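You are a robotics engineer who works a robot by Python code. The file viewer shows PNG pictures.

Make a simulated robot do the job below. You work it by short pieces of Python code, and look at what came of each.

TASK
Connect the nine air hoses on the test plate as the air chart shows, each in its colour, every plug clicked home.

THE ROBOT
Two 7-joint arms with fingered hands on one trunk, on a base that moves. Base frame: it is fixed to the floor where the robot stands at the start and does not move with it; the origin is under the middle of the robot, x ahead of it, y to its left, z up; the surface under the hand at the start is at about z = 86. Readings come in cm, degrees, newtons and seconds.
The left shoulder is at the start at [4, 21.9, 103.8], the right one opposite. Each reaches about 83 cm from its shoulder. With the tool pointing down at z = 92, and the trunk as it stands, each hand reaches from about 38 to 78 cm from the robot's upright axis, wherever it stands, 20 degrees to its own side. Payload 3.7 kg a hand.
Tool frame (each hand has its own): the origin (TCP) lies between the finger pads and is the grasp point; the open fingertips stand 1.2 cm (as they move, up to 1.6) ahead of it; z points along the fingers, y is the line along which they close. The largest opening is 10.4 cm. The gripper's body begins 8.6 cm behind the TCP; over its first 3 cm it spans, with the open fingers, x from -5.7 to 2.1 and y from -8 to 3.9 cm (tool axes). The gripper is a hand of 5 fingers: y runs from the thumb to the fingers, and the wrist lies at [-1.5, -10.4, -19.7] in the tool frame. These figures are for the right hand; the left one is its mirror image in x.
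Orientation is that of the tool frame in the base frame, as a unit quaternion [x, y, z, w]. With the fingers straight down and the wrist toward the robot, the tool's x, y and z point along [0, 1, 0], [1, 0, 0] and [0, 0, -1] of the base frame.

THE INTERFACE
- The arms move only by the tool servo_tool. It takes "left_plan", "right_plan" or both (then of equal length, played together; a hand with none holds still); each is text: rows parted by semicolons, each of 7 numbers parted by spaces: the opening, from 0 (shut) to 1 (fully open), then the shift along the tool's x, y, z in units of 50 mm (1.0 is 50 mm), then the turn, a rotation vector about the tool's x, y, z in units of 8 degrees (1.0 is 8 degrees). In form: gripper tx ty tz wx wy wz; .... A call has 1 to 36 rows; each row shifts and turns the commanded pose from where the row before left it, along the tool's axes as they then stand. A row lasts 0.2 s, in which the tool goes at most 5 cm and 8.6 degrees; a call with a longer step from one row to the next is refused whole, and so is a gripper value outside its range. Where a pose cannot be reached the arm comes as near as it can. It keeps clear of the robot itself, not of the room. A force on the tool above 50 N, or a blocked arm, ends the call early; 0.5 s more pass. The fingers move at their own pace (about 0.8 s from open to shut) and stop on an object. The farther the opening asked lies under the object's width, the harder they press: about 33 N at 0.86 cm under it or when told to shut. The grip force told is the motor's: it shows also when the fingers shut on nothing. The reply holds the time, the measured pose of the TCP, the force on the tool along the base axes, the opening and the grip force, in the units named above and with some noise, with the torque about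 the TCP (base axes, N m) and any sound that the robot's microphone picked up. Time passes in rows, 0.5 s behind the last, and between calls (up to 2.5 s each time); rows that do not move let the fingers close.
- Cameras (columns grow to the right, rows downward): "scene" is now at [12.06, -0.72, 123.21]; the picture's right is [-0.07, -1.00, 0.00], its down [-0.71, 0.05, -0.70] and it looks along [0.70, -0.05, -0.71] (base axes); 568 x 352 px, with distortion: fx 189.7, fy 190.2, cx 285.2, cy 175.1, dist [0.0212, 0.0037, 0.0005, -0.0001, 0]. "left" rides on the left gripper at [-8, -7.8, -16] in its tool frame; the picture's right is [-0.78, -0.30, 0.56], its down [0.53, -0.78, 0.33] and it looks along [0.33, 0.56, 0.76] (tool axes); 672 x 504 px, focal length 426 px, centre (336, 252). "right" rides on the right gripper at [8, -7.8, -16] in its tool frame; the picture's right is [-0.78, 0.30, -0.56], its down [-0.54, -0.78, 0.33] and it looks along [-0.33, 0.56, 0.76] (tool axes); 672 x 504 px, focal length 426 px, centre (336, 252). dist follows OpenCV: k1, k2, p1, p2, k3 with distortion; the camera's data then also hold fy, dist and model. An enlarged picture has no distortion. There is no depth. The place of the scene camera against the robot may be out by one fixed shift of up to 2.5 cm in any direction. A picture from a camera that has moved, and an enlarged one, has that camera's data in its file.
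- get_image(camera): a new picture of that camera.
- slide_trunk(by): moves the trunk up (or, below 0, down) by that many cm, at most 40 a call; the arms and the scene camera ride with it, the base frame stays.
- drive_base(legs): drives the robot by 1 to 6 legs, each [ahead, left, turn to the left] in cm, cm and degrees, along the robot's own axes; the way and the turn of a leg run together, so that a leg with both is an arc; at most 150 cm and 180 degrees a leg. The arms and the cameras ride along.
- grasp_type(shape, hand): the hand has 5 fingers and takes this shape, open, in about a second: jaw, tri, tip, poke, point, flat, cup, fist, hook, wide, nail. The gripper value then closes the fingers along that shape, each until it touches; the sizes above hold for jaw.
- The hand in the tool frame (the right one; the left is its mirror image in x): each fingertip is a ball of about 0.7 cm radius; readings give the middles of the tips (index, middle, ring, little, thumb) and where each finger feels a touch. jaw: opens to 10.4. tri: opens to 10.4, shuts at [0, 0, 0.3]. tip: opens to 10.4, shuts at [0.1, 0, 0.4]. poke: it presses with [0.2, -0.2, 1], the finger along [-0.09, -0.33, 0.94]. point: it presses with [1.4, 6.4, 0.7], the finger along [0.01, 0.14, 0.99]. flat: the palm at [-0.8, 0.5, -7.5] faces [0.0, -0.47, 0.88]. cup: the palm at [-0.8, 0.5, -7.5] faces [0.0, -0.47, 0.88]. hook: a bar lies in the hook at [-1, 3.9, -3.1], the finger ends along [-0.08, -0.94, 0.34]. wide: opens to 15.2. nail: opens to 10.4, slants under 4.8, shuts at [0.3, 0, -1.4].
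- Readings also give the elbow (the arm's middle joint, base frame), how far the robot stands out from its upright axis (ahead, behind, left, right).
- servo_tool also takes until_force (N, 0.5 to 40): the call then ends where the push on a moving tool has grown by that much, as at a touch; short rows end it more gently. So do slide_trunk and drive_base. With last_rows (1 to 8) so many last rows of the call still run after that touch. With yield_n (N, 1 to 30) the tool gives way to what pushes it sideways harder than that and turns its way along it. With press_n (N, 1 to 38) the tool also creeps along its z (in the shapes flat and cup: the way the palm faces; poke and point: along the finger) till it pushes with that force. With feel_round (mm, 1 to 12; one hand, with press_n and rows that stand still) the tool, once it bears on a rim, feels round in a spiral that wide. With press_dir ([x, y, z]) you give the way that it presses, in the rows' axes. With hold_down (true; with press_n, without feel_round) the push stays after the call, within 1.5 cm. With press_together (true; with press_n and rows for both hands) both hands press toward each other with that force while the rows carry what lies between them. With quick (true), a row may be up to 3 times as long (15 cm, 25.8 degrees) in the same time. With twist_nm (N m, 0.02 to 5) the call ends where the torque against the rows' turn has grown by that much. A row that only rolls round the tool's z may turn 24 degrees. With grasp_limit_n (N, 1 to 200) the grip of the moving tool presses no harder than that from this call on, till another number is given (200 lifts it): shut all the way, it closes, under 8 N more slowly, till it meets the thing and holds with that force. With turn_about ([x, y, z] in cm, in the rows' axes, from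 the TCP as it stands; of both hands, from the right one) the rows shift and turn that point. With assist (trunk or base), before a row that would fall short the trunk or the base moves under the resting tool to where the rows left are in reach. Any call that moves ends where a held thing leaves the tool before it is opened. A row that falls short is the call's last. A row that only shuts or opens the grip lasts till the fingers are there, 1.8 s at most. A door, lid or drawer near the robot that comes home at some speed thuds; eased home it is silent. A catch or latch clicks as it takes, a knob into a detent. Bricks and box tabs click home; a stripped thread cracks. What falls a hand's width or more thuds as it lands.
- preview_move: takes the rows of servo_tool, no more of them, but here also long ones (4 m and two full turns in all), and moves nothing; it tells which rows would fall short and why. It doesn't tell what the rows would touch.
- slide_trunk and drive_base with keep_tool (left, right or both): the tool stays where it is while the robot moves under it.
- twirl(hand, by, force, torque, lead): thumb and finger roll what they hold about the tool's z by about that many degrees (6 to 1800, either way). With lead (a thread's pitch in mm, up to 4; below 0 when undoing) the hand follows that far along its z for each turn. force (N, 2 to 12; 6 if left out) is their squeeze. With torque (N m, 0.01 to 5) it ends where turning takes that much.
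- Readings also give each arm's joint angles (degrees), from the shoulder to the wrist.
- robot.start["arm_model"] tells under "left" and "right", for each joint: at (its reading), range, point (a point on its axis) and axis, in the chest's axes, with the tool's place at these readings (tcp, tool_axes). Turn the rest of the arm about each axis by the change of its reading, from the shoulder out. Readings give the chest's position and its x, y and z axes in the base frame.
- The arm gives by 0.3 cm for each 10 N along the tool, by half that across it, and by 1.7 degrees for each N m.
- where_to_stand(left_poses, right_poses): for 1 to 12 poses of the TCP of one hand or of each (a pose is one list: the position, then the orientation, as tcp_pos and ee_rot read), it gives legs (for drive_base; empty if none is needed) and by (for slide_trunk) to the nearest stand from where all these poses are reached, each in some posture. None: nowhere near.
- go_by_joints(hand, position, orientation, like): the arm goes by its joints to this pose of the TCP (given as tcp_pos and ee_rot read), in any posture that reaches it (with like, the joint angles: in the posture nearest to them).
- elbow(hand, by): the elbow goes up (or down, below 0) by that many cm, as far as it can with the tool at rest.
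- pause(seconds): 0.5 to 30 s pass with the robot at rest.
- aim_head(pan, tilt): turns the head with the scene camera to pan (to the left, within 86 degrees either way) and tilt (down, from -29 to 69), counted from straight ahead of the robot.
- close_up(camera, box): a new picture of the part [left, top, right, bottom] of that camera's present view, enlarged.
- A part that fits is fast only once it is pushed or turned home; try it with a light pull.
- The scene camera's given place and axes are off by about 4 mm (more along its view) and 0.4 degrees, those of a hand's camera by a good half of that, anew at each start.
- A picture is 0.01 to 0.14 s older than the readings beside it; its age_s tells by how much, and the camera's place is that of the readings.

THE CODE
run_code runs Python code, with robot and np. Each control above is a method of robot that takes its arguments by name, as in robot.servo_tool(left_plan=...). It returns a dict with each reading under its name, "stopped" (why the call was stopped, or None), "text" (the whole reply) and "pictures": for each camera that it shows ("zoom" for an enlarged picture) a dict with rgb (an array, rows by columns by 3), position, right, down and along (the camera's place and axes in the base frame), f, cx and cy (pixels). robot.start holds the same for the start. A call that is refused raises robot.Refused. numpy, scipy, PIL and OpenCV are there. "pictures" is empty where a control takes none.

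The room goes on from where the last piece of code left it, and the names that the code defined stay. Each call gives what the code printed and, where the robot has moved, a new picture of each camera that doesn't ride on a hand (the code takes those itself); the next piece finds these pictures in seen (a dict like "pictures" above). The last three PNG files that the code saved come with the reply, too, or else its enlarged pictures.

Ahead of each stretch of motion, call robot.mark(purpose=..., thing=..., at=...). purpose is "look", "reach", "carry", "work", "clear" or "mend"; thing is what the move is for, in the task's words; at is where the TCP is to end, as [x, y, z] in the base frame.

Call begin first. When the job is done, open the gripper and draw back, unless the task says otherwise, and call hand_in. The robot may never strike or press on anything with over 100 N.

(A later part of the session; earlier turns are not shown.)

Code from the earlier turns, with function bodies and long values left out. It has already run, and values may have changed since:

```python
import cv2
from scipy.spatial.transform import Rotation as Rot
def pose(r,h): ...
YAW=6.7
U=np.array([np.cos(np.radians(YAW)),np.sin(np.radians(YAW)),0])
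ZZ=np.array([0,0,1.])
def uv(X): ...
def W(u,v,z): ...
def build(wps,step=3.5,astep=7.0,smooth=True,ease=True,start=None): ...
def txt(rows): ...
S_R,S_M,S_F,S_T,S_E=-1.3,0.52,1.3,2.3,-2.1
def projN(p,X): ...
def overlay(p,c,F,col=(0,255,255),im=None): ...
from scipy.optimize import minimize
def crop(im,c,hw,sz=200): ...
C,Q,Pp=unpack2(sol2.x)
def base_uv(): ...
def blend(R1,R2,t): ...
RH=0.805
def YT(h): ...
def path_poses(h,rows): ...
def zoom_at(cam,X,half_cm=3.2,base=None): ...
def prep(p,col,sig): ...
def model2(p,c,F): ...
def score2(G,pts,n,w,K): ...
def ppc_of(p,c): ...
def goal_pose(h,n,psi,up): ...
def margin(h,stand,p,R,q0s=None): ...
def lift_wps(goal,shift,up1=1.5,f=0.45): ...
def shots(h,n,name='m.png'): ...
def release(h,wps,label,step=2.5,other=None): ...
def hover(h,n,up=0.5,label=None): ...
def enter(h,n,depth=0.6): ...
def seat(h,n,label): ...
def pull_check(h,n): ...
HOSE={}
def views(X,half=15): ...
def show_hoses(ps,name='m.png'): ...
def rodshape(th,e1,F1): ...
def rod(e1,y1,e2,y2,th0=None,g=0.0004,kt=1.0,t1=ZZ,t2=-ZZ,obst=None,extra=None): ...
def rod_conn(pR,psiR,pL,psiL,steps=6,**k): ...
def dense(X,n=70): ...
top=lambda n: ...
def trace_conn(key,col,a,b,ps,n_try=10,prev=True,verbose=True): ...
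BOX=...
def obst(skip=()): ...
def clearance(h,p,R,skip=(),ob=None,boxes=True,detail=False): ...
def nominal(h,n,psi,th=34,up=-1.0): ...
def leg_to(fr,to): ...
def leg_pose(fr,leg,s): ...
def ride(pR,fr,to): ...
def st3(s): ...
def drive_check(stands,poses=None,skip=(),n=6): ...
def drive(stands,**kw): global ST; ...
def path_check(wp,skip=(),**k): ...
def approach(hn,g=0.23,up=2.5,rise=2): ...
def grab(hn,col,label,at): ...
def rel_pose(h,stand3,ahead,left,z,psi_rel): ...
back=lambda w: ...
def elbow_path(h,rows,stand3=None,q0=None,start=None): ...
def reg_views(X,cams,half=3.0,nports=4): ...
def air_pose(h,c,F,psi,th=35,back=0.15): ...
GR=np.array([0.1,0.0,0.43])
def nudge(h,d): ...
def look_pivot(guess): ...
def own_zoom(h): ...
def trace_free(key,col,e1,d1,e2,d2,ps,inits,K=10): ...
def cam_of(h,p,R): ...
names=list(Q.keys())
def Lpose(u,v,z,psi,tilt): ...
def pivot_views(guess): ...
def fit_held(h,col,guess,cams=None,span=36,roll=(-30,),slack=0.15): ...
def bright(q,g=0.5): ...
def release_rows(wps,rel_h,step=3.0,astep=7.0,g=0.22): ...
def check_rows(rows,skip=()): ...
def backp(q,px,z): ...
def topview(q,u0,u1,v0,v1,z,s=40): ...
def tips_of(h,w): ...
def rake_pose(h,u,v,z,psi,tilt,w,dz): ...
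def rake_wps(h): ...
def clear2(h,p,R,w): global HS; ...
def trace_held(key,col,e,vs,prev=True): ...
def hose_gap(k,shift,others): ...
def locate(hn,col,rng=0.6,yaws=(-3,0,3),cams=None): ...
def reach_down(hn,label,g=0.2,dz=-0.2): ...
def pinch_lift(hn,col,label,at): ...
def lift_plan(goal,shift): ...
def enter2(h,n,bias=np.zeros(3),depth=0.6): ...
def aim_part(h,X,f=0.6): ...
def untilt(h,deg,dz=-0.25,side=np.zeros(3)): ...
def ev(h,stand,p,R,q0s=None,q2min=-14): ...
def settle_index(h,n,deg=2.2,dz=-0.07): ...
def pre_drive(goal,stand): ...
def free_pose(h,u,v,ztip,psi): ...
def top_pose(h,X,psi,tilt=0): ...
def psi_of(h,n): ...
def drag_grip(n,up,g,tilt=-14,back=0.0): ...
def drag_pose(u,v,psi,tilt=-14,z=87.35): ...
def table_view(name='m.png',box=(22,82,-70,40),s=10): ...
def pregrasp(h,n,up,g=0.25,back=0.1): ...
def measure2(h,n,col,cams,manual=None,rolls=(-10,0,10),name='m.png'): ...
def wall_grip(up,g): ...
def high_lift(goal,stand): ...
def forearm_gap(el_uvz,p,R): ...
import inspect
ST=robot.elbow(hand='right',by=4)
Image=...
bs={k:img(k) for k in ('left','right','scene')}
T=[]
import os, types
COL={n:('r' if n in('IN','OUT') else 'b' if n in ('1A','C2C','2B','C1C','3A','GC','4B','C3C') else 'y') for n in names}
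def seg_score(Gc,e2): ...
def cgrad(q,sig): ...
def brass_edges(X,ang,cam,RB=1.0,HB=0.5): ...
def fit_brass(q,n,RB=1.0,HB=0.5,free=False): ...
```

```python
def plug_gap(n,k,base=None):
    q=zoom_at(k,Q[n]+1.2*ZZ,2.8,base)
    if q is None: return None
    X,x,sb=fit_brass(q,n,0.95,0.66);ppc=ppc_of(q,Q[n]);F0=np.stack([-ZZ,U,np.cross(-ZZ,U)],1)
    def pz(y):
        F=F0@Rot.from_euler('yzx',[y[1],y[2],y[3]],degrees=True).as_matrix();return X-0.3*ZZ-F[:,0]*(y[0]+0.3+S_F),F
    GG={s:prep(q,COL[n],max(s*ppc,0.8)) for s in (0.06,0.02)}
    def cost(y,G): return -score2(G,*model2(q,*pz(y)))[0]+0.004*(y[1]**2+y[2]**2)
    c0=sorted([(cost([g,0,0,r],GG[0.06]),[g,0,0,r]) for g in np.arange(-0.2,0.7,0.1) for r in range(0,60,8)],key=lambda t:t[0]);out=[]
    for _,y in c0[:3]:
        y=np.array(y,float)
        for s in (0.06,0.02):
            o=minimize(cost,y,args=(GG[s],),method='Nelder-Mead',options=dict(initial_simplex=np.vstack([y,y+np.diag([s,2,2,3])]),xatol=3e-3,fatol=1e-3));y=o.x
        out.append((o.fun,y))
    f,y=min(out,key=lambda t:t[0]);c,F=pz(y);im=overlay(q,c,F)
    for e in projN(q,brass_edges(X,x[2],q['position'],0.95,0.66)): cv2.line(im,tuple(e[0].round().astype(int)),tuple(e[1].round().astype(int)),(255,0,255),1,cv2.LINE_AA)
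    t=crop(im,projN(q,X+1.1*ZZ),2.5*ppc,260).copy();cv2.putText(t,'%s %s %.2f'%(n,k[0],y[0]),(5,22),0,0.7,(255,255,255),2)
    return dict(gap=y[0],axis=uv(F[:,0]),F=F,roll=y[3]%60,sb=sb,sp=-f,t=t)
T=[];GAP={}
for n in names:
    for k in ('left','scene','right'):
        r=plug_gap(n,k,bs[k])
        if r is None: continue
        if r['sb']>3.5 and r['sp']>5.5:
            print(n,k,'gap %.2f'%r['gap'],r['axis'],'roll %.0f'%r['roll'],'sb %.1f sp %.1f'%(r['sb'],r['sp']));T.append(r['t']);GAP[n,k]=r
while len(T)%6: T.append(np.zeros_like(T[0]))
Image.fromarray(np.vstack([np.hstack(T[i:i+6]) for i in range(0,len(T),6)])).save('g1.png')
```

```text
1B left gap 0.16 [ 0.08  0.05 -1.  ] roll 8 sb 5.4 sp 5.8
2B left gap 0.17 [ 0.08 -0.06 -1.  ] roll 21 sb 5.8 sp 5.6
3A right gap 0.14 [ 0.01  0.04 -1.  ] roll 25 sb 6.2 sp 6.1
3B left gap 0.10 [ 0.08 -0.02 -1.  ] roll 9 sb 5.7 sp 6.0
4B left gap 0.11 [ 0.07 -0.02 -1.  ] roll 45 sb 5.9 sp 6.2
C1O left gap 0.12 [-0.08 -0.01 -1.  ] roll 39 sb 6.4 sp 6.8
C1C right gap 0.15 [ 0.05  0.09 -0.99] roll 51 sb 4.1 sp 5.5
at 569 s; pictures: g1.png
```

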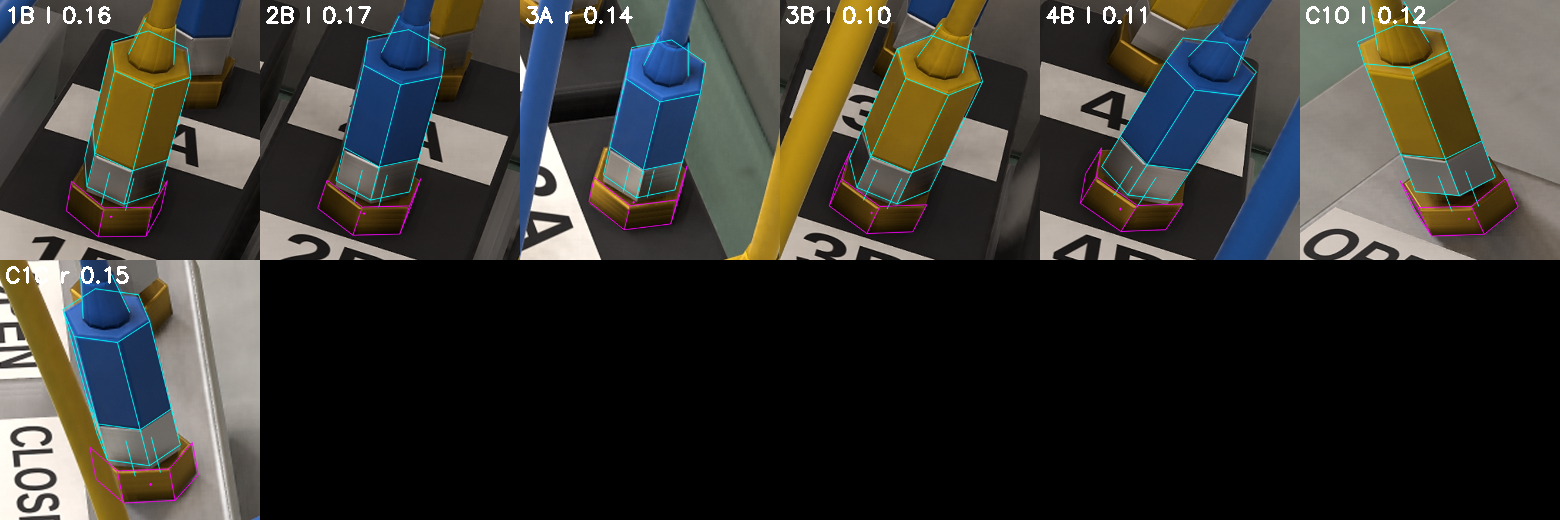

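```python
def body_edges(B,F,cam,L=(0.78,2.5),RHx=0.8):
    a,f,e=F.T;an=np.radians(np.arange(6)*60);vx=RHx*(np.outer(np.cos(an),f)+np.outer(np.sin(an),e));nn=np.outer(np.cos(an+np.pi/6),f)+np.outer(np.sin(an+np.pi/6),e)
    vis=(nn@(cam-B)-RHx*0.866)>0;E=[];Wt=[]
    for i in range(6):
        j=(i+1)%6
        if vis[i]: E+=[(vx[i],vx[j]),(vx[i],vx[j]),(vx[i]-L[0]*a,vx[j]-L[0]*a)]
        E.append((vx[i]-L[1]*a,vx[j]-L[1]*a))
        if vis[i] or vis[i-1]: E+=[(vx[i],vx[i]-L[0]*a),(vx[i]-L[0]*a,vx[i]-L[1]*a)]
    return B+np.array(E)
def plug_gap(n,k,base=None,free=False,L=(0.78,2.5),RHx=0.8):
    q=zoom_at(k,Q[n]+1.2*ZZ,2.8,base)
    if q is None: return None
    X,x,sb=fit_brass(q,n,0.95,0.66);ppc=ppc_of(q,Q[n]);F0=np.stack([-ZZ,U,np.cross(-ZZ,U)],1)
    def ed(y):
        F=F0@Rot.from_euler('yzx',[y[1],y[2],y[3]],degrees=True).as_matrix()
        return body_edges(X-0.3*ZZ-F[:,0]*(y[0]+0.3),F,q['position'],*((y[4:6],y[6]) if free else (L,RHx))),F
    GG={s:cgrad(q,max(s*ppc,0.8)) for s in (0.05,0.02)}
    def cost(y,G): return -seg_score(G,projN(q,ed(y)[0]))/ppc+0.01*(y[1]**2+y[2]**2)
    ex=[*L,RHx] if free else []
    c0=sorted([(cost(np.array([g,0,0,r]+ex),GG[0.05]),[g,0,0,r]+ex) for g in np.arange(-0.2,0.7,0.07) for r in range(0,60,5)],key=lambda t:t[0]);out=[]
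    for _,y in c0[:4]:
        y=np.array(y,float)
        for s in (0.05,0.02):
            o=minimize(cost,y,args=(GG[s],),method='Nelder-Mead',options=dict(initial_simplex=np.vstack([y,y+np.diag([s,2,2,3,s,s,s/2][:len(y)])]),xatol=3e-3,fatol=1e-3));y=o.x
        out.append((o.fun,y))
    f,y=min(out,key=lambda t:t[0]);E,F=ed(y);im=np.ascontiguousarray(q['rgb']).copy()
    for EE,cl in ((E,(0,255,255)),(brass_edges(X,x[2],q['position'],0.95,0.66),(255,0,255))):
        for e in projN(q,EE): cv2.line(im,tuple(e[0].round().astype(int)),tuple(e[1].round().astype(int)),cl,1,cv2.LINE_AA)
    t=crop(im,projN(q,X+1.1*ZZ),2.5*ppc,260).copy();cv2.putText(t,'%s %s %.2f'%(n,k[0],y[0]),(5,22),0,0.7,(255,255,255),2)
    return dict(gap=y[0],axis=uv(F[:,0]),F=F,roll=y[3]%60,sb=sb,sp=-f,t=t,y=y)
Y=[]
for n in ('OUT','C1O','C1C','C3O','C2C','1B','2B','3B'):
    r=plug_gap(n,'left',bs['left'],free=True);print(n,r['y'].round(2),round(r['sp'],1));Y.append(r['y'])
Ym=np.median(Y,0);print(Ym)
T=[];GAP={}
for n in names:
    rs=[(k,plug_gap(n,k,bs[k],L=Ym[4:6],RHx=Ym[6])) for k in ('left','scene','right')]
    rs=[(k,r) for k,r in rs if r is not None];rs.sort(key=lambda t:-(t[1]['sb']*2+t[1]['sp']))
    print(n,' | '.join('%s gap %.2f %s roll %.0f (%.1f %.1f)'%(k,r['gap'],r['axis'][:2],r['roll'],r['sb'],r['sp']) for k,r in rs[:2]));T.append(rs[0][1]['t']);GAP[n]=rs
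Image.fromarray(np.vstack([np.hstack(T[i:i+6]) for i in range(0,len(T),6)])).save('g1.png')
```

```text
OUT [ 0.28 -0.14 -0.08 31.31  0.83  2.59  0.8 ] 16.4
C1O [ 0.18  2.02 -2.72  6.57  0.78  2.57  0.8 ] 17.5
C1C [-0.06 -0.04  0.97 18.81  0.77  2.56  0.8 ] 16.2
C3O [ 0.01 -0.86 -0.17 22.72  0.84  2.59  0.8 ] 14.7
C2C [-0.02  1.5   2.94  9.61  0.85  2.62  0.8 ] 14.4
1B [ 0.01  2.51  0.06 37.94  0.82  2.6   0.8 ] 15.6
2B [ 0.04 -1.37  3.57 49.26  0.8   2.57  0.8 ] 15.7
3B [-0.03 -0.77  0.76 36.87  0.77  2.53  0.81] 15.0
[ 0.01 -0.09  0.41 27.01  0.81  2.58  0.8 ]
IN scene gap -0.10 [-0. -0.] roll 49 (4.1 12.4) | left gap -0.09 [-0.02  0.02] roll 45 (3.4 12.5)
1A right gap -0.02 [-0.05  0.02] roll 53 (5.9 12.6) | scene gap 0.03 [-0.02  0.01] roll 54 (3.8 12.3)
1B right gap -0.06 [-0. -0.] roll 38 (5.7 16.3) | left gap 0.01 [0.02 0.03] roll 38 (5.5 15.7)
C2O left gap -0.10 [ 0.   -0.01] roll 24 (3.2 7.7) | right gap 0.01 [0.08 0.01] roll 24 (3.1 7.6)
C2C left gap -0.02 [0.04 0.01] roll 10 (5.9 14.3) | right gap 0.53 [ 0.01 -0.02] roll 34 (1.9 4.2)
C3O left gap 0.02 [-0.01 -0.01] roll 23 (5.9 14.7) | scene gap 0.01 [-0.01 -0.02] roll 26 (5.2 12.5)
C3C left gap -0.02 [ 0.02 -0.  ] roll 40 (5.9 15.1) | scene gap -0.05 [ 0.01 -0.01] roll 43 (5.2 12.1)
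GO right gap 0.16 [ 0.02 -0.  ] roll 53 (6.1 13.3) | scene gap 0.19 [0.03 0.01] roll 53 (5.1 12.2)
GC right gap 0.16 [-0.04  0.04] roll 12 (5.7 13.6) | scene gap 0.17 [-0.02  0.02] roll 14 (5.2 13.2)
2A right gap -0.06 [-0.01 -0.06] roll 44 (4.1 11.9) | scene gap -0.05 [ 0.01 -0.04] roll 48 (3.0 10.1)
2B left gap 0.03 [ 0.02 -0.06] roll 49 (5.8 15.7) | right gap -0.01 [ 0.01 -0.05] roll 50 (5.8 13.2)
3A right gap -0.06 [-0.03 -0.04] roll 54 (6.2 15.8) | left gap 0.24 [-0.01  0.06] roll 54 (3.5 7.8)
3B left gap -0.01 [ 0.03 -0.02] roll 38 (5.7 15.2) | right gap -0.02 [ 0.01 -0.04] roll 39 (5.2 15.4)
4A left gap -0.06 [ 0.02 -0.  ] roll 49 (3.2 13.8) | scene gap 0.10 [0.03 0.02] roll 48 (2.5 9.6)
4B left gap -0.03 [0.01 0.  ] roll 17 (5.8 16.5) | right gap -0.05 [-0.02 -0.01] roll 17 (5.4 14.1)
OUT left gap 0.29 [-0. -0.] roll 31 (6.2 16.3) | scene gap 0.22 [-0.03 -0.04] roll 31 (5.2 12.7)
C1O left gap 0.16 [-0.04  0.04] roll 7 (6.4 17.4) | scene gap 0.19 [-0.02  0.08] roll 9 (5.5 13.3)
C1C left gap -0.01 [0.06 0.04] roll 19 (6.0 16.2) | scene gap -0.05 [0.02 0.  ] roll 19 (5.1 14.1)
at 569 s; pictures: g1.png
```

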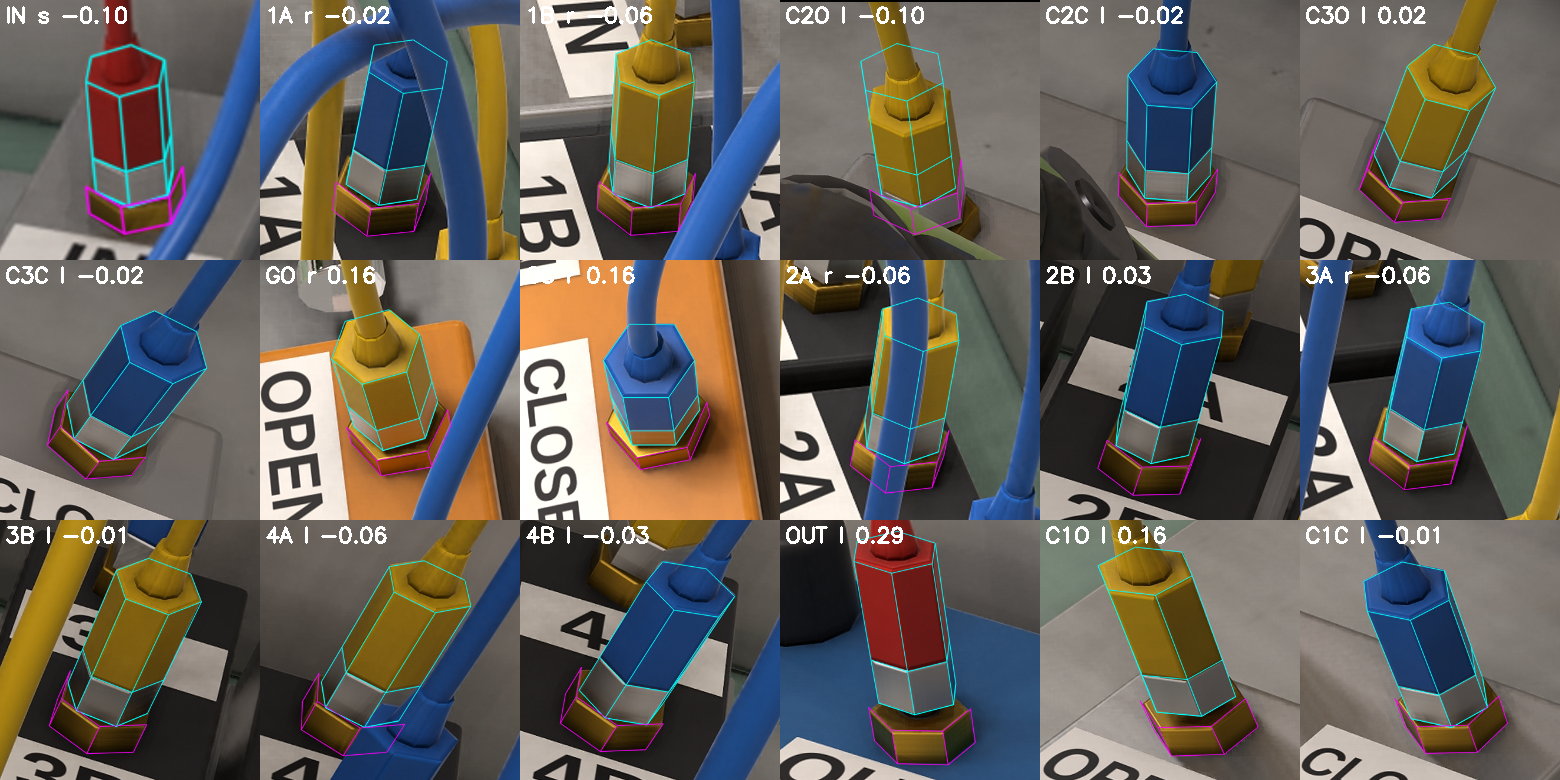

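```python
fs=sorted(os.listdir('pics'));print(len(fs),fs[:6],fs[-6:])
im=Image.open('pics/'+[f for f in fs if f.endswith('zoom.png')][-1]);print(im.size,im.info)
```

```text
3372 ['000_left.json', '000_left.png', '000_right.json', '000_right.png', '000_scene.json', '000_scene.png'] ['993_scene.json', '993_scene.png', '998_right.json', '998_right.png', '999_zoom.json', '999_zoom.png']
(672, 504) {}
at 569 s; pictures: none, as the robot has not moved
```

```python
import json
zs=sorted([f for f in fs if f.endswith('_zoom.json')],key=lambda f:int(f.split('_')[0]))
print(json.load(open('pics/'+zs[-1])))
ZC={}
for f in zs:
    d=json.load(open('pics/'+f));ZC[int(f.split('_')[0])]=d
def pj(d,X):
    o=X-np.array(d['position']);zz_=o@np.array(d['along']);return np.array([d['cx']+d['f']*(o@np.array(d['right']))/zz_,d['cy']+d['f']*(o@np.array(d['down']))/zz_]),d['f']/zz_
HITS={}
for n in ('OUT','C1O','GO','GC','C2O'):
    L_=[]
    for i,d in ZC.items():
        try: e,pp_=pj(d,Q[n]+0.5*ZZ)
        except Exception as ex: continue
        if pp_>35 and 60<e[0]<d['cx']*0+600 and 60<e[1]<450: L_.append(i)
    HITS[n]=L_;print(n,L_)
```

```text
{'position': [65.18, -48.33, 129.86], 'right': [0.9853, -0.1418, 0.0957], 'down': [-0.0649, -0.8275, -0.5577], 'along': [0.1582, 0.5434, -0.8245], 'f': 5110.4, 'cx': 2100.0, 'cy': 2712.0, 'age_s': 0.113}
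OUT [163, 179, 183, 185, 196, 198, 209, 211, 219, 231, 236, 240, 244, 248, 252, 256, 260, 270, 287, 378, 1840, 1845, 1854, 1859, 1908, 1910, 1917, 1968, 1970]
C1O [25, 43, 44, 175, 451, 455, 456, 473, 512, 516, 517, 534, 538, 539, 1011, 1013, 1014, 1015, 1027, 1084, 1085, 1088, 1089, 1099, 1100, 1103, 1104, 1112, 1114, 1120, 1122, 1841, 1846, 1850, 1855, 1860, 1911, 1913, 1916, 1918, 1971, 1973, 1976]
GO [34, 35, 178, 395, 1277, 1278, 1283, 1284, 1285, 1289, 1290, 1301, 1303, 1305, 1492, 1493, 1529, 1615, 1832, 1833, 1848, 1852, 1853, 1857, 1886, 1887, 1888, 1946, 1947, 1948]
GC [34, 35, 178, 395, 1279, 1283, 1284, 1285, 1291, 1303, 1486, 1487, 1492, 1493, 1498, 1499, 1506, 1507, 1509, 1510, 1512, 1514, 1517, 1518, 1520, 1521, 1527, 1529, 1531, 1832, 1833, 1852, 1853, 1858, 1886, 1888, 1889, 1946, 1948, 1949]
C2O [21, 22, 30, 31, 176, 387, 393, 394, 447, 448, 452, 453, 454, 469, 470, 508, 509, 513, 514, 515, 519, 520, 530, 531, 535, 536, 537, 541, 542, 551, 553, 555, 811, 831, 1738, 1828, 1874, 1875, 1876, 1878, 1934, 1935, 1936, 1938]
at 569 s; pictures: none, as the robot has not moved
```

```python
def hist_sheet(items,name,w=8,sz=200):
    T=[]
    for n,i in items:
        d=ZC[i];im=np.asarray(Image.open('pics/%03d_zoom.png'%i).convert('RGB'));e,pp_=pj(d,Q[n]+0.7*ZZ)
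        t=crop(im,e,2.0*pp_,sz).copy();cv2.putText(t,'%s %d'%(n,i),(5,18),0,0.55,(255,255,255),2);T.append(t)
    while len(T)%w: T.append(np.zeros_like(T[0]))
    Image.fromarray(np.vstack([np.hstack(T[i:i+w]) for i in range(0,len(T),w)])).save(name)
hist_sheet([('OUT',i) for i in (231,236,240,244,248,252,256,260,270,287,378,1840)]+[('C1O',i) for i in (1088,1089,1099,1100,1103,1104,1112,1114,1120,1122,1841,1846)],'g1.png',6,260)
hist_sheet([('GO',i) for i in (1289,1290,1301,1303,1305,1492,1493,1529,1615,1832,1848,1857)]+[('GC',i) for i in (1506,1507,1509,1510,1512,1514,1517,1518,1520,1521,1527,1529,1531,1833,1858)]+[('C2O',i) for i in (551,553,555,811,831,1738,1828,1876,1878)],'g2.png',6,260)
```

```text
at 569 s; pictures: g1.png, g2.png
```

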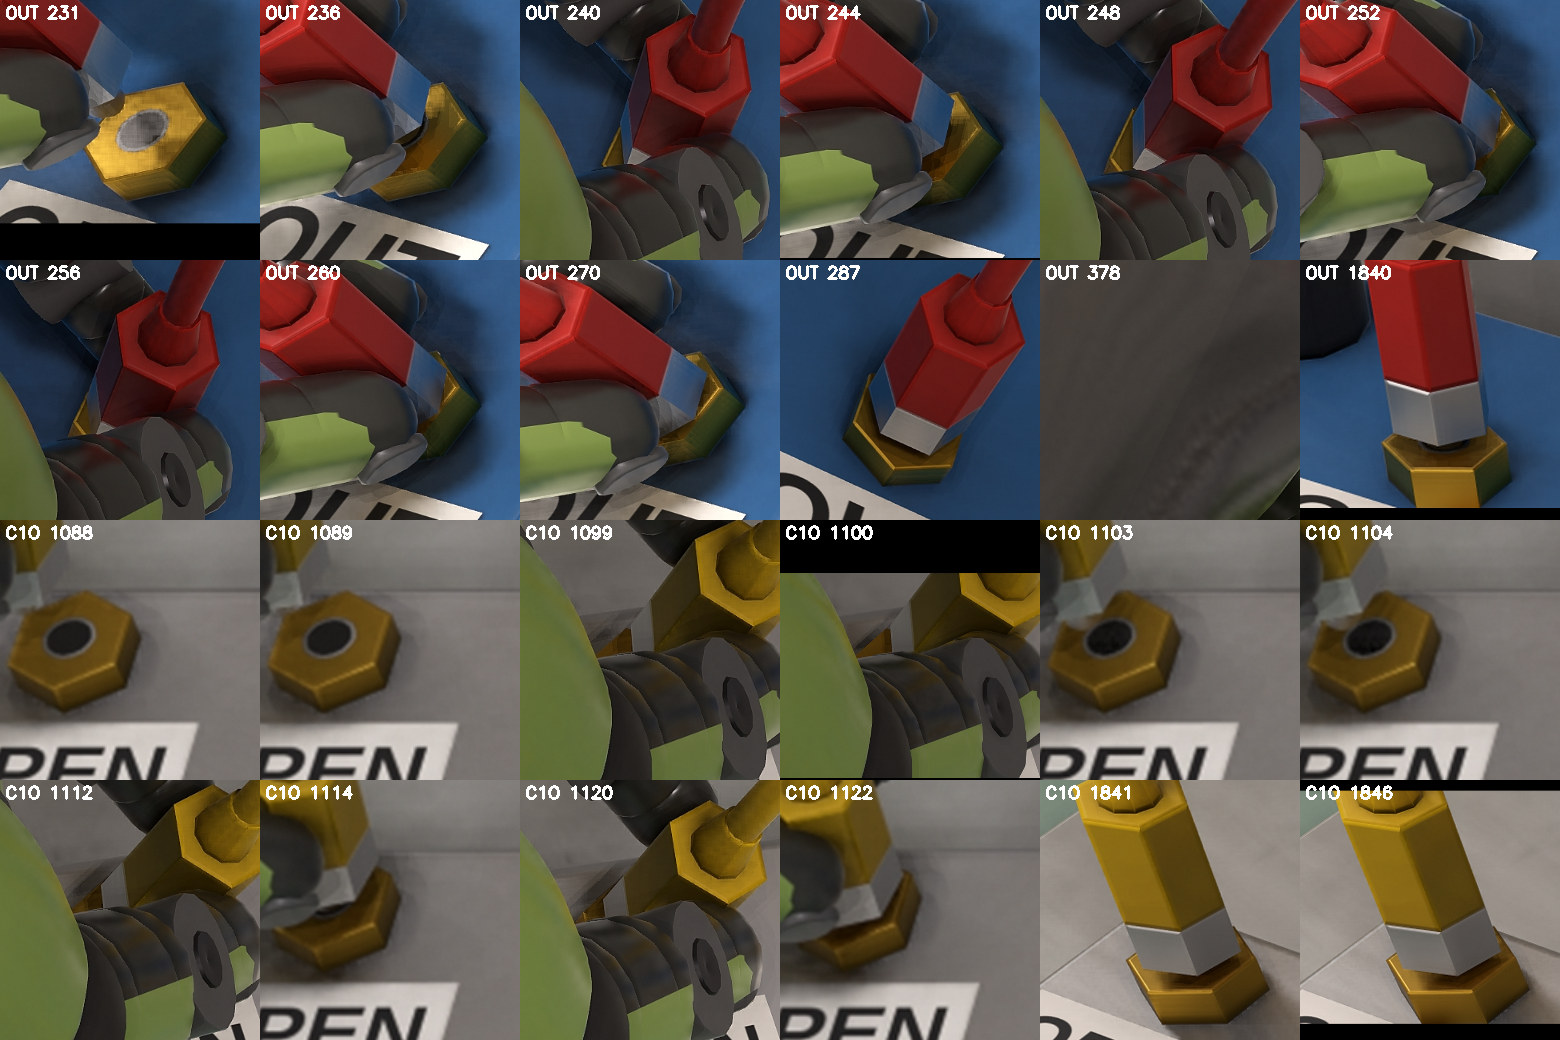

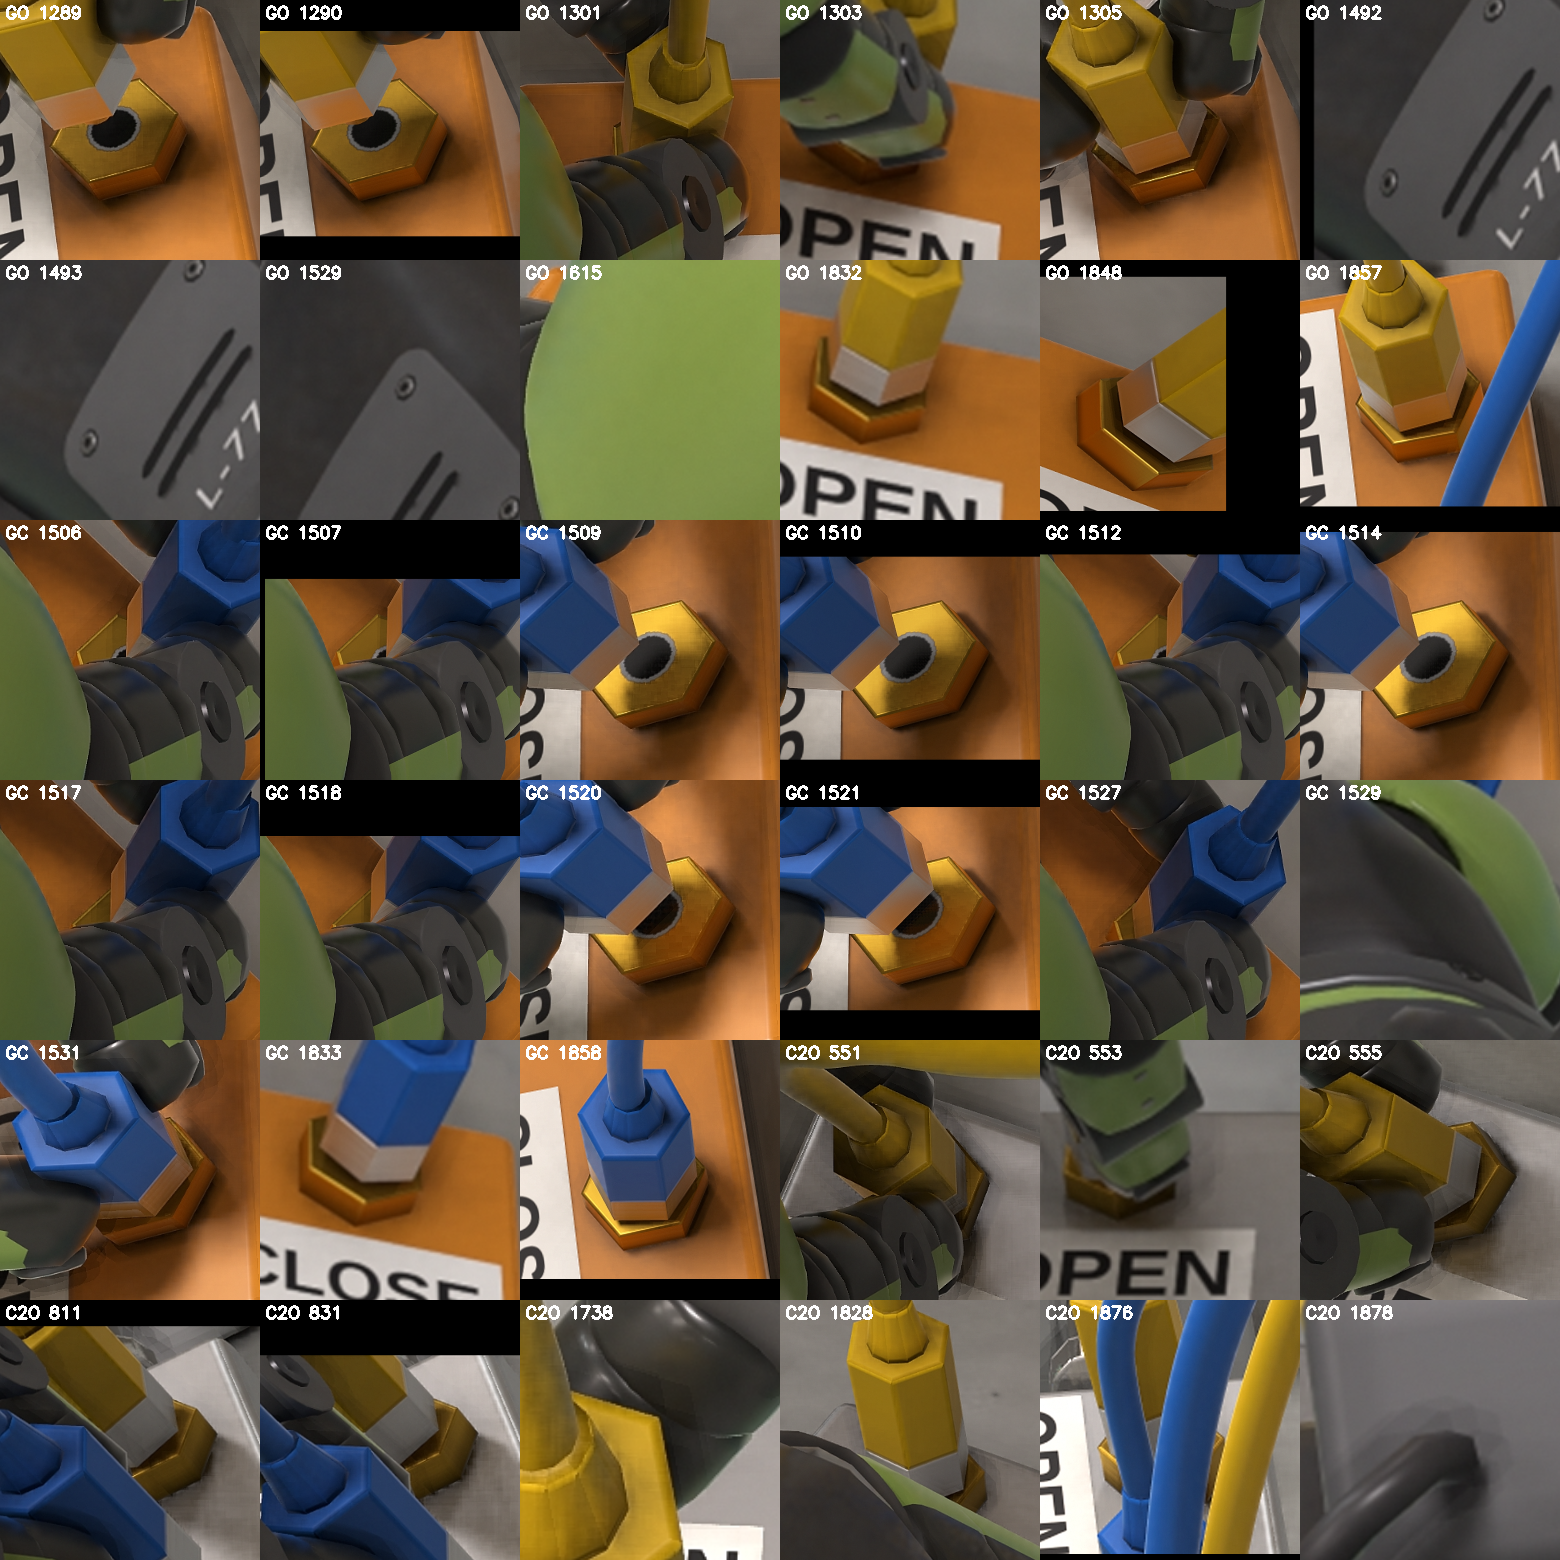

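```python
def hq(i):
    d=ZC[i];q={k:np.array(v) if isinstance(v,list) else v for k,v in d.items()};q['rgb']=np.asarray(Image.open('pics/%03d_zoom.png'%i).convert('RGB'));return q
def fit_brass(q,n,RB=0.95,HB=0.66,rng=0.7):
    ppc=ppc_of(q,Q[n]);Gs={s:cgrad(q,max(s*ppc,0.8)) for s in (0.05,0.02)}
    def X_(x): return Q[n]+q['right']*x[0]+q['down']*x[1]
    def cost(x,G): return -seg_score(G,projN(q,brass_edges(X_(x),YAW,q['position'],RB,HB)))/ppc
    c0=sorted([(cost([a,b],Gs[0.05]),[a,b]) for a in np.arange(-rng,rng+.01,0.07) for b in np.arange(-rng,rng+.01,0.07)],key=lambda t:t[0]);out=[]
    for _,x in c0[:4]:
        x=np.array(x)
        for s in (0.05,0.02):
            o=minimize(cost,x,args=(Gs[s],),method='Nelder-Mead',options=dict(initial_simplex=np.vstack([x,x+np.diag([s,s])]),xatol=3e-3,fatol=1e-3));x=o.x
        out.append((o.fun,x))
    f,x=min(out,key=lambda t:t[0]);return X_(x),np.r_[x,YAW],-f
def gap_q(q,n,lab='',wt=0.004):
    L=(0.81,2.58);RHx=0.8
    X,x,sb=fit_brass(q,n);ppc=ppc_of(q,Q[n]);F0=np.stack([-ZZ,U,np.cross(-ZZ,U)],1)
    def ed(y):
        F=F0@Rot.from_euler('yzx',[y[1],y[2],y[3]],degrees=True).as_matrix()
        return body_edges(X-0.3*ZZ-F[:,0]*(y[0]+0.3),F,q['position'],L,RHx),F
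    GG={s:cgrad(q,max(s*ppc,0.8)) for s in (0.05,0.02)}
    def cost(y,G): return -seg_score(G,projN(q,ed(y)[0]))/ppc+wt*(y[1]**2+y[2]**2)
    c0=sorted([(cost(np.array([g,a,b,r]),GG[0.05]),[g,a,b,r]) for g in np.arange(-0.2,0.7,0.08) for r in range(0,60,6) for a in (-4,0,4) for b in (-4,0,4)],key=lambda t:t[0]);out=[]
    for _,y in c0[:5]:
        y=np.array(y,float)
        for s in (0.05,0.02):
            o=minimize(cost,y,args=(GG[s],),method='Nelder-Mead',options=dict(initial_simplex=np.vstack([y,y+np.diag([s,2,2,3])]),xatol=3e-3,fatol=1e-3));y=o.x
        out.append((o.fun,y))
    f,y=min(out,key=lambda t:t[0]);E,F=ed(y);im=np.ascontiguousarray(q['rgb']).copy()
    for EE,cl in ((E,(0,255,255)),(brass_edges(X,x[2],q['position'],0.95,0.66),(255,0,255))):
        for e in projN(q,EE): cv2.line(im,tuple(e[0].round().astype(int)),tuple(e[1].round().astype(int)),cl,1,cv2.LINE_AA)
    t=crop(im,projN(q,X+1.1*ZZ),2.5*ppc,260).copy();cv2.putText(t,'%s %s %.2f'%(n,lab,y[0]),(5,22),0,0.7,(255,255,255),2)
    return dict(gap=y[0],axis=uv(F[:,0]),F=F,roll=y[3]%60,sb=sb,sp=-f,t=t,y=y,X=X)
c3=[i for i,d in ZC.items() if 1780<i<1823 and pj(d,Q['C3O'])[1]>35 and 60<pj(d,Q['C3O'])[0][0]<600 and 60<pj(d,Q['C3O'])[0][1]<450 and uv(np.array(d['position']))[1]<-35 and uv(np.array(d['position']))[0]>40];print(c3)
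T=[]
for n,i in [('OUT',i) for i in (236,244,252,260,270,287)]+[('C1O',1114),('C1O',1122),('GO',1305),('GC',1531),('C2O',555),('C2O',811),('C2O',1828)]+[('C3O',i) for i in c3[-5:]]:
    r=gap_q(hq(i),n,str(i));print(n,i,'gap %.2f'%r['gap'],r['axis'],'roll %.0f (%.1f %.1f)'%(r['roll'],r['sb'],r['sp']));T.append(r['t'])
while len(T)%6: T.append(np.zeros_like(T[0]))
Image.fromarray(np.vstack([np.hstack(T[i:i+6]) for i in range(0,len(T),6)])).save('g1.png')
```

```text
[1781, 1782, 1792, 1801, 1802, 1810]
OUT 236 gap 0.54 [-0.   -0.05 -1.  ] roll 32 (4.1 10.0)
OUT 244 gap 0.35 [ 0.03  0.04 -1.  ] roll 36 (4.2 10.6)
OUT 252 gap -0.02 [-0.03 -0.05 -1.  ] roll 31 (3.0 10.3)
OUT 260 gap -0.01 [-0.02 -0.04 -1.  ] roll 30 (3.1 10.1)
OUT 270 gap -0.02 [ 0.06 -0.01 -1.  ] roll 47 (4.2 10.0)
OUT 287 gap 0.28 [-0.05 -0.02 -1.  ] roll 31 (5.6 16.0)
C1O 1114 gap -0.13 [ 0.04  0.1  -0.99] roll 56 (2.8 5.5)
C1O 1122 gap 0.85 [-0.    0.05 -1.  ] roll 9 (2.8 10.4)
GO 1305 gap 0.04 [-0.01 -0.03 -1.  ] roll 55 (4.7 13.7)
GC 1531 gap 0.07 [-0.05  0.01 -1.  ] roll 12 (5.1 13.8)
C2O 555 gap 0.04 [ 0.07 -0.05 -1.  ] roll 39 (4.1 13.5)
C2O 811 gap 0.06 [ 0.03  0.   -1.  ] roll 37 (3.4 9.5)
C2O 1828 gap -0.21 [ 0.1   0.01 -1.  ] roll 53 (2.2 5.0)
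C3O 1782 gap -0.19 [ 0.03 -0.11 -0.99] roll 52 (5.2 4.3)
C3O 1792 gap 0.46 [-0.13 -0.04 -0.99] roll 29 (4.1 14.2)
C3O 1801 gap 0.46 [-0.13 -0.04 -0.99] roll 29 (4.1 14.3)
C3O 1802 gap 0.54 [-0.13  0.03 -0.99] roll 28 (4.8 9.3)
C3O 1810 gap -0.04 [-0.03 -0.06 -1.  ] roll 23 (4.7 14.4)
at 569 s; pictures: g1.png
```

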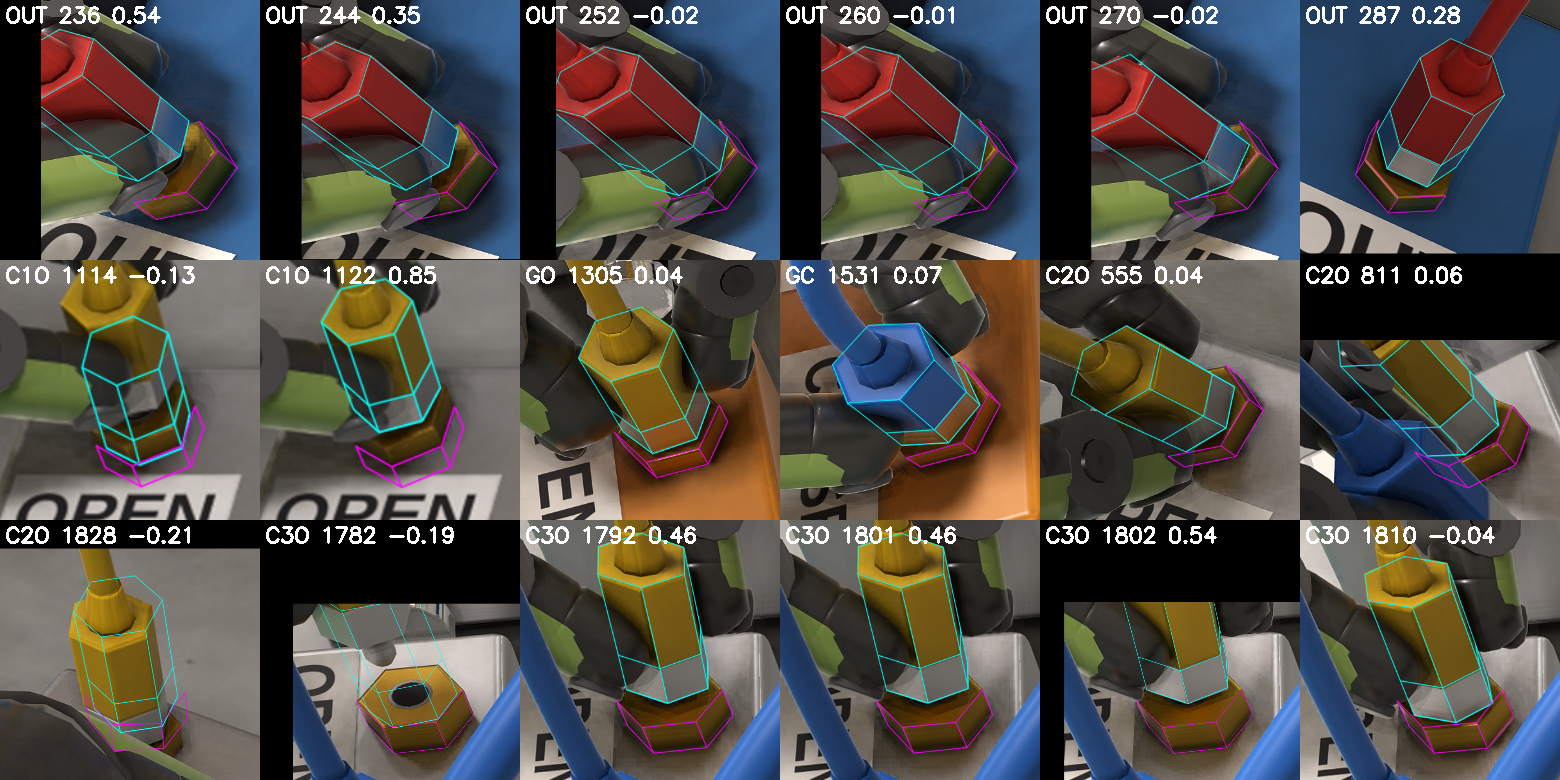

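```python
ps=views(W(66,-22,102),18)
trace_conn('4A','y','4A','C3O',ps,n_try=7)
show_hoses(ps,'m.png')
for k,v in HOSE.items(): print(k,v[3:],np.array([uv(t) for t in v[0][::10]]).round(0).tolist())
print(BOX)
```

```text
4A 9.6 [[76.8, -26.5, 95.0], [76.7, -26.2, 99.4], [75.8, -25.9, 103.6], [73.8, -24.9, 107.2], [70.9, -23.3, 109.7], [67.2, -21.7, 110.5], [63.4, -20.4, 109.2], [60.4, -19.4, 106.3], [58.5, -19.0, 102.6], [57.4, -19.0, 98.5]]
red ('OUT', 'IN') [[74.0, 10.0, 95.0], [74.0, 10.0, 101.0], [76.0, 8.0, 107.0], [77.0, 5.0, 111.0], [77.0, -1.0, 111.0], [76.0, -5.0, 106.0], [75.0, -5.0, 101.0]]
1B ('1B', 'C2O') [[72.0, -11.0, 95.0], [72.0, -11.0, 101.0], [68.0, -13.0, 106.0], [63.0, -12.0, 109.0], [59.0, -10.0, 110.0], [56.0, -7.0, 106.0], [56.0, -4.0, 100.0]]
1A ('1A', 'C2C') [[77.0, -11.0, 95.0], [79.0, -10.0, 100.0], [79.0, -8.0, 105.0], [74.0, -8.0, 108.0], [68.0, -9.0, 108.0], [63.0, -11.0, 105.0], [59.0, -11.0, 100.0]]
2B ('2B', 'C1C') [[72.0, -16.0, 95.0], [71.0, -15.0, 101.0], [70.0, -11.0, 105.0], [67.0, -7.0, 108.0], [63.0, -2.0, 108.0], [60.0, 2.0, 105.0], [58.0, 5.0, 100.0]]
2A ('2A', 'C1O') [[77.0, -16.0, 95.0], [76.0, -14.0, 100.0], [73.0, -9.0, 103.0], [70.0, -4.0, 104.0], [66.0, 0.0, 103.0], [62.0, 5.0, 102.0], [59.0, 10.0, 99.0]]
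3B ('3B', 'GO') [[72.0, -21.0, 95.0], [72.0, -21.0, 101.0], [70.0, -23.0, 107.0], [66.0, -26.0, 110.0], [62.0, -29.0, 110.0], [58.0, -32.0, 106.0], [57.0, -34.0, 100.0]]
3A ('3A', 'GC') [[77.0, -21.0, 95.0], [76.0, -23.0, 101.0], [73.0, -25.0, 105.0], [69.0, -29.0, 107.0], [65.0, -33.0, 107.0], [61.0, -37.0, 105.0], [58.0, -40.0, 100.0]]
4B ('4B', 'C3C') [[72.0, -27.0, 95.0], [72.0, -27.0, 101.0], [70.0, -27.0, 107.0], [67.0, -26.0, 112.0], [61.0, -24.0, 111.0], [58.0, -24.0, 106.0], [57.0, -24.0, 100.0]]
4A ('4A', 'C3O') [[77.0, -26.0, 95.0], [76.0, -26.0, 101.0], [74.0, -25.0, 107.0], [70.0, -23.0, 110.0], [64.0, -21.0, 110.0], [60.0, -19.0, 106.0], [58.0, -19.0, 100.0]]
[(69.3, 79.5, -29.2, -2.8, 91.1), (70.3, 78.5, 7.3, 17.5, 91.1), (54, 58.8, 2, 14.5, 91.1), (54, 58.8, -13.5, -1, 91.1), (54, 58.8, -29, -16.5, 91.1), (54, 58.8, -44.5, -32, 91.1), (51.8, 82, -50, 23, 86.8), (23.4, 83, -69, 43, 85.97)]
at 569 s; pictures: m.png
```

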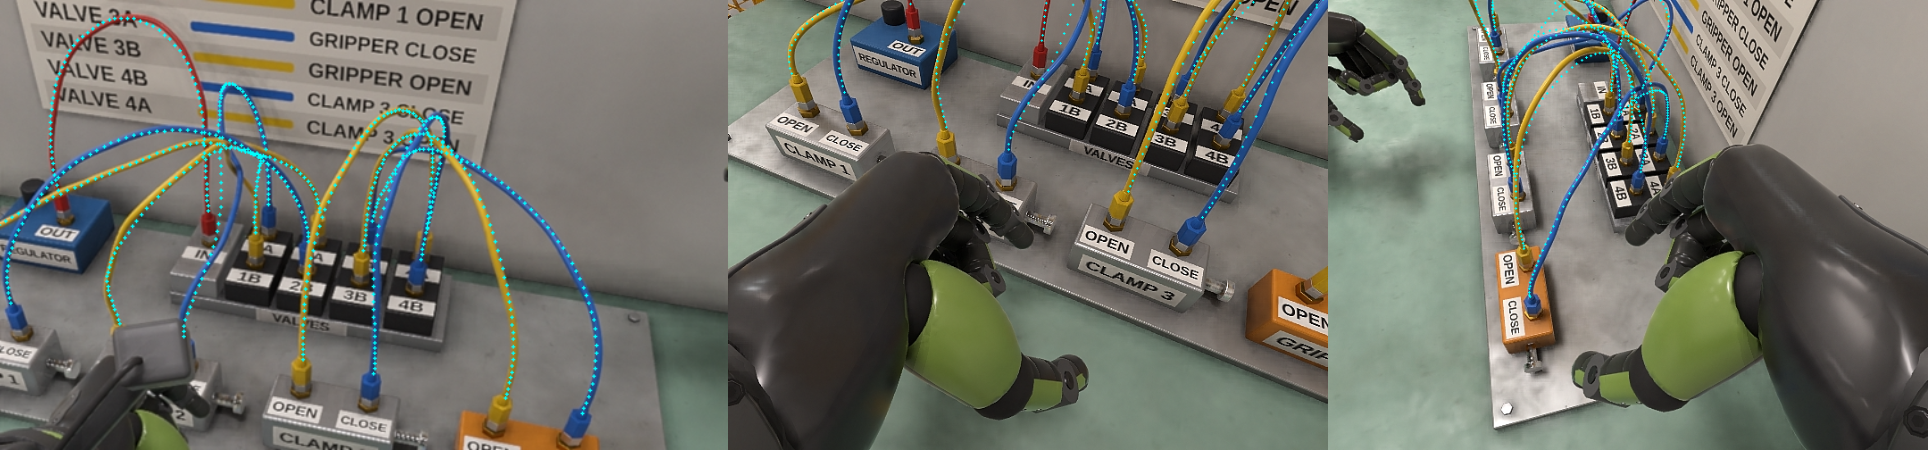

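```python
ROLL={'GO':53,'GC':12,'C1O':7,'OUT':31};G0={'GO':0.17,'GC':0.17,'C1O':0.17,'OUT':0.28}
FV=np.stack([-ZZ,U,np.cross(-ZZ,U)],1)
def regrip(h,n,psi,th=36,back=0.25):
    return air_pose(h,Q[n]+(1.3+G0[n])*ZZ,FV,psi,th,back)
def ob_wo(n):
    X,r,lab=obst((n,));k=[i for i in range(len(X)) if not (lab[i].startswith('hose') and np.linalg.norm(X[i]-Q[n])<5)]
    # own hose stays an obstacle above its first cm
    for key,v in HOSE.items():
        if key==n: X=np.vstack([X,v[0]]);r=np.r_[r,[0.27]*len(v[0])];lab=lab+['hose '+key]*len(v[0])
    return X[k],r[k],[lab[i] for i in k]
print(GR,YT('left'),YT('right'))
b=base_uv();st=(b[0],b[1],ST['robot x, y, heading'][2],117.9)
for n in ('GC','GO','C1O','OUT'):
    for h in ('left','right'):
        if h=='right' and n in ('C1O','OUT'): continue
        for psi in (np.arange(-2,3)*60+30-ROLL[n]):
            if (h=='left' and not -45<psi<100) or (h=='right' and not -100<psi<45): continue
            g=regrip(h,n,psi);m,q=margin(h,st,*g,q0s=[ST[h+'_joint angles'],[72,27,-68,60,88,-45,35],[68,25,-73,80,23,-62,116],[60,10,-60,70,0,-85,135]])
            print(n,h,psi,clearance(h,*g,ob=ob_wo(n),detail=True),'margin',round(m),None if q is None else np.round(q).astype(int))
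```

```text
[0.1  0.   0.43] [-0.04  1.    0.06] [0.04 1.   0.06]
GC left -42 -2.9 hose 4B s74 margin -99 None
GC left 18 -0.9 hose 3B s13 margin -99 None
GC left 78 0.6 hose 3B s7 margin -99 None
GC right -42 1.5 block s0 margin 9 [  24   45  -35  135    6 -101  116]
GC right 18 1.5 block s0 margin 29 [ 18  66 -22 115  73 -49  44]
GO left -23 -2.1 hose 4B s69 margin 33 [ 79  10 -92  80  82 -35  48]
GO left 37 1.6 block s0 margin -99 None
GO left 97 1.0 hose 3A s21 margin -99 None
GO right -83 0.9 hose 3A s7 margin -99 None
GO right -23 -1.2 hose 3A s11 margin 12 [ 25  44 -35 132  15 -87 104]
GO right 37 -0.5 hose 3A s14 margin 40 [ 73  66 -86 104 106 -35  17]
C1O left -37 1.6 block s0 margin -99 None
C1O left 23 1.6 block s0 margin 56 [ 49  55 -47  88  71 -47  46]
C1O left 83 1.6 block s0 margin 25 [ 63  46 -71 103  22 -90 136]
OUT left -1 0.4 knob s47 margin -99 None
OUT left 59 0.3 hose 2A s70 margin 50 [ 75  27 -78  58  38 -51 104]
at 569 s; pictures: none, as the robot has not moved
```

```python
def approach_wp(h,g,via=(),gg=0.2):
    p,R=pose(ST,h);pre=g[0]-g[1][:,2]*3.0+0.5*ZZ
    return list(via)+[(pre,g[1],gg),(g[0],g[1],gg)]
for psi in (18,-42):
    g=regrip('right','GC',psi);pR,RR=pose(ST,'right')
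    pre=g[0]-g[1][:,2]*7+1.0*ZZ
    wp={'right':approach_wp('right',g,[(pre,blend(RR,g[1],0.8),0.25)])}
    rows=build(wp,step=2.6,astep=7.5)
    r=robot.preview_move(right_plan=txt(rows['right']));print(psi,len(rows['right']),r['text'].split('\n')[0][:300])
    ob=ob_wo('GC');print([clearance('right',p,R,ob=ob) for p,R in path_poses('right',rows['right'])])
    el,q=elbow_path('right',rows['right']);print(el[::2].round(0).tolist(),el[-1],q.round(0))
g=regrip('left','GO',37);pL,RL=pose(ST,'left')
wp={'left':approach_wp('left',g,[(W(48,-28,98),g[1],0.25)])};rows=build(wp,step=2.6,astep=7.5)
r=robot.preview_move(left_plan=txt(rows['left']));print(len(rows['left']),r['text'].split('\n')[0][:400])
ob=ob_wo('GO');print([clearance('left',p,R,ob=ob) for p,R in path_poses('left',rows['left'])])
el,q=elbow_path('left',rows['left']);print(el[-1],q.round(0))
```

```text
18 10 every row is in reach
[10.3, 8.5, 6.9, 5.3, 4.0, 2.9, 1.8, 1.2, 1.7, 1.5]
[[41.0, -68.0, 111.0], [36.0, -72.0, 108.0], [32.0, -75.0, 108.0], [29.0, -77.0, 108.0], [29.0, -76.0, 106.0]] [ 29.22 -75.57 105.28] [ 18.  65. -21. 115.  73. -49.  43.]
-42 17 every row is in reach
[10.8, 9.9, 9.0, 8.1, 7.2, 6.4, 5.7, 5.1, 4.5, 4.0, 3.7, 3.3, 2.6, 1.8, 1.3, 1.7, 1.5]
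[[41.0, -68.0, 112.0], [37.0, -72.0, 110.0], [32.0, -76.0, 110.0], [28.0, -78.0, 113.0], [27.0, -79.0, 115.0], [28.0, -78.0, 111.0], [31.0, -74.0, 104.0], [33.0, -69.0, 100.0], [33.0, -68.0, 99.0]] [ 32.82 -68.35  98.61] [  26.   47.  -39.  135.    8. -101.  120.]
12 every row is in reach
[10.0, 8.9, 8.2, 7.2, 6.2, 4.9, 3.4, 2.6, 2.3, 1.2, 1.6, 1.6]
[30.02 -6.14 98.92] [ 51.  -7. -70.  94.   3. -92. 113.]
at 569 s; pictures: scene
```

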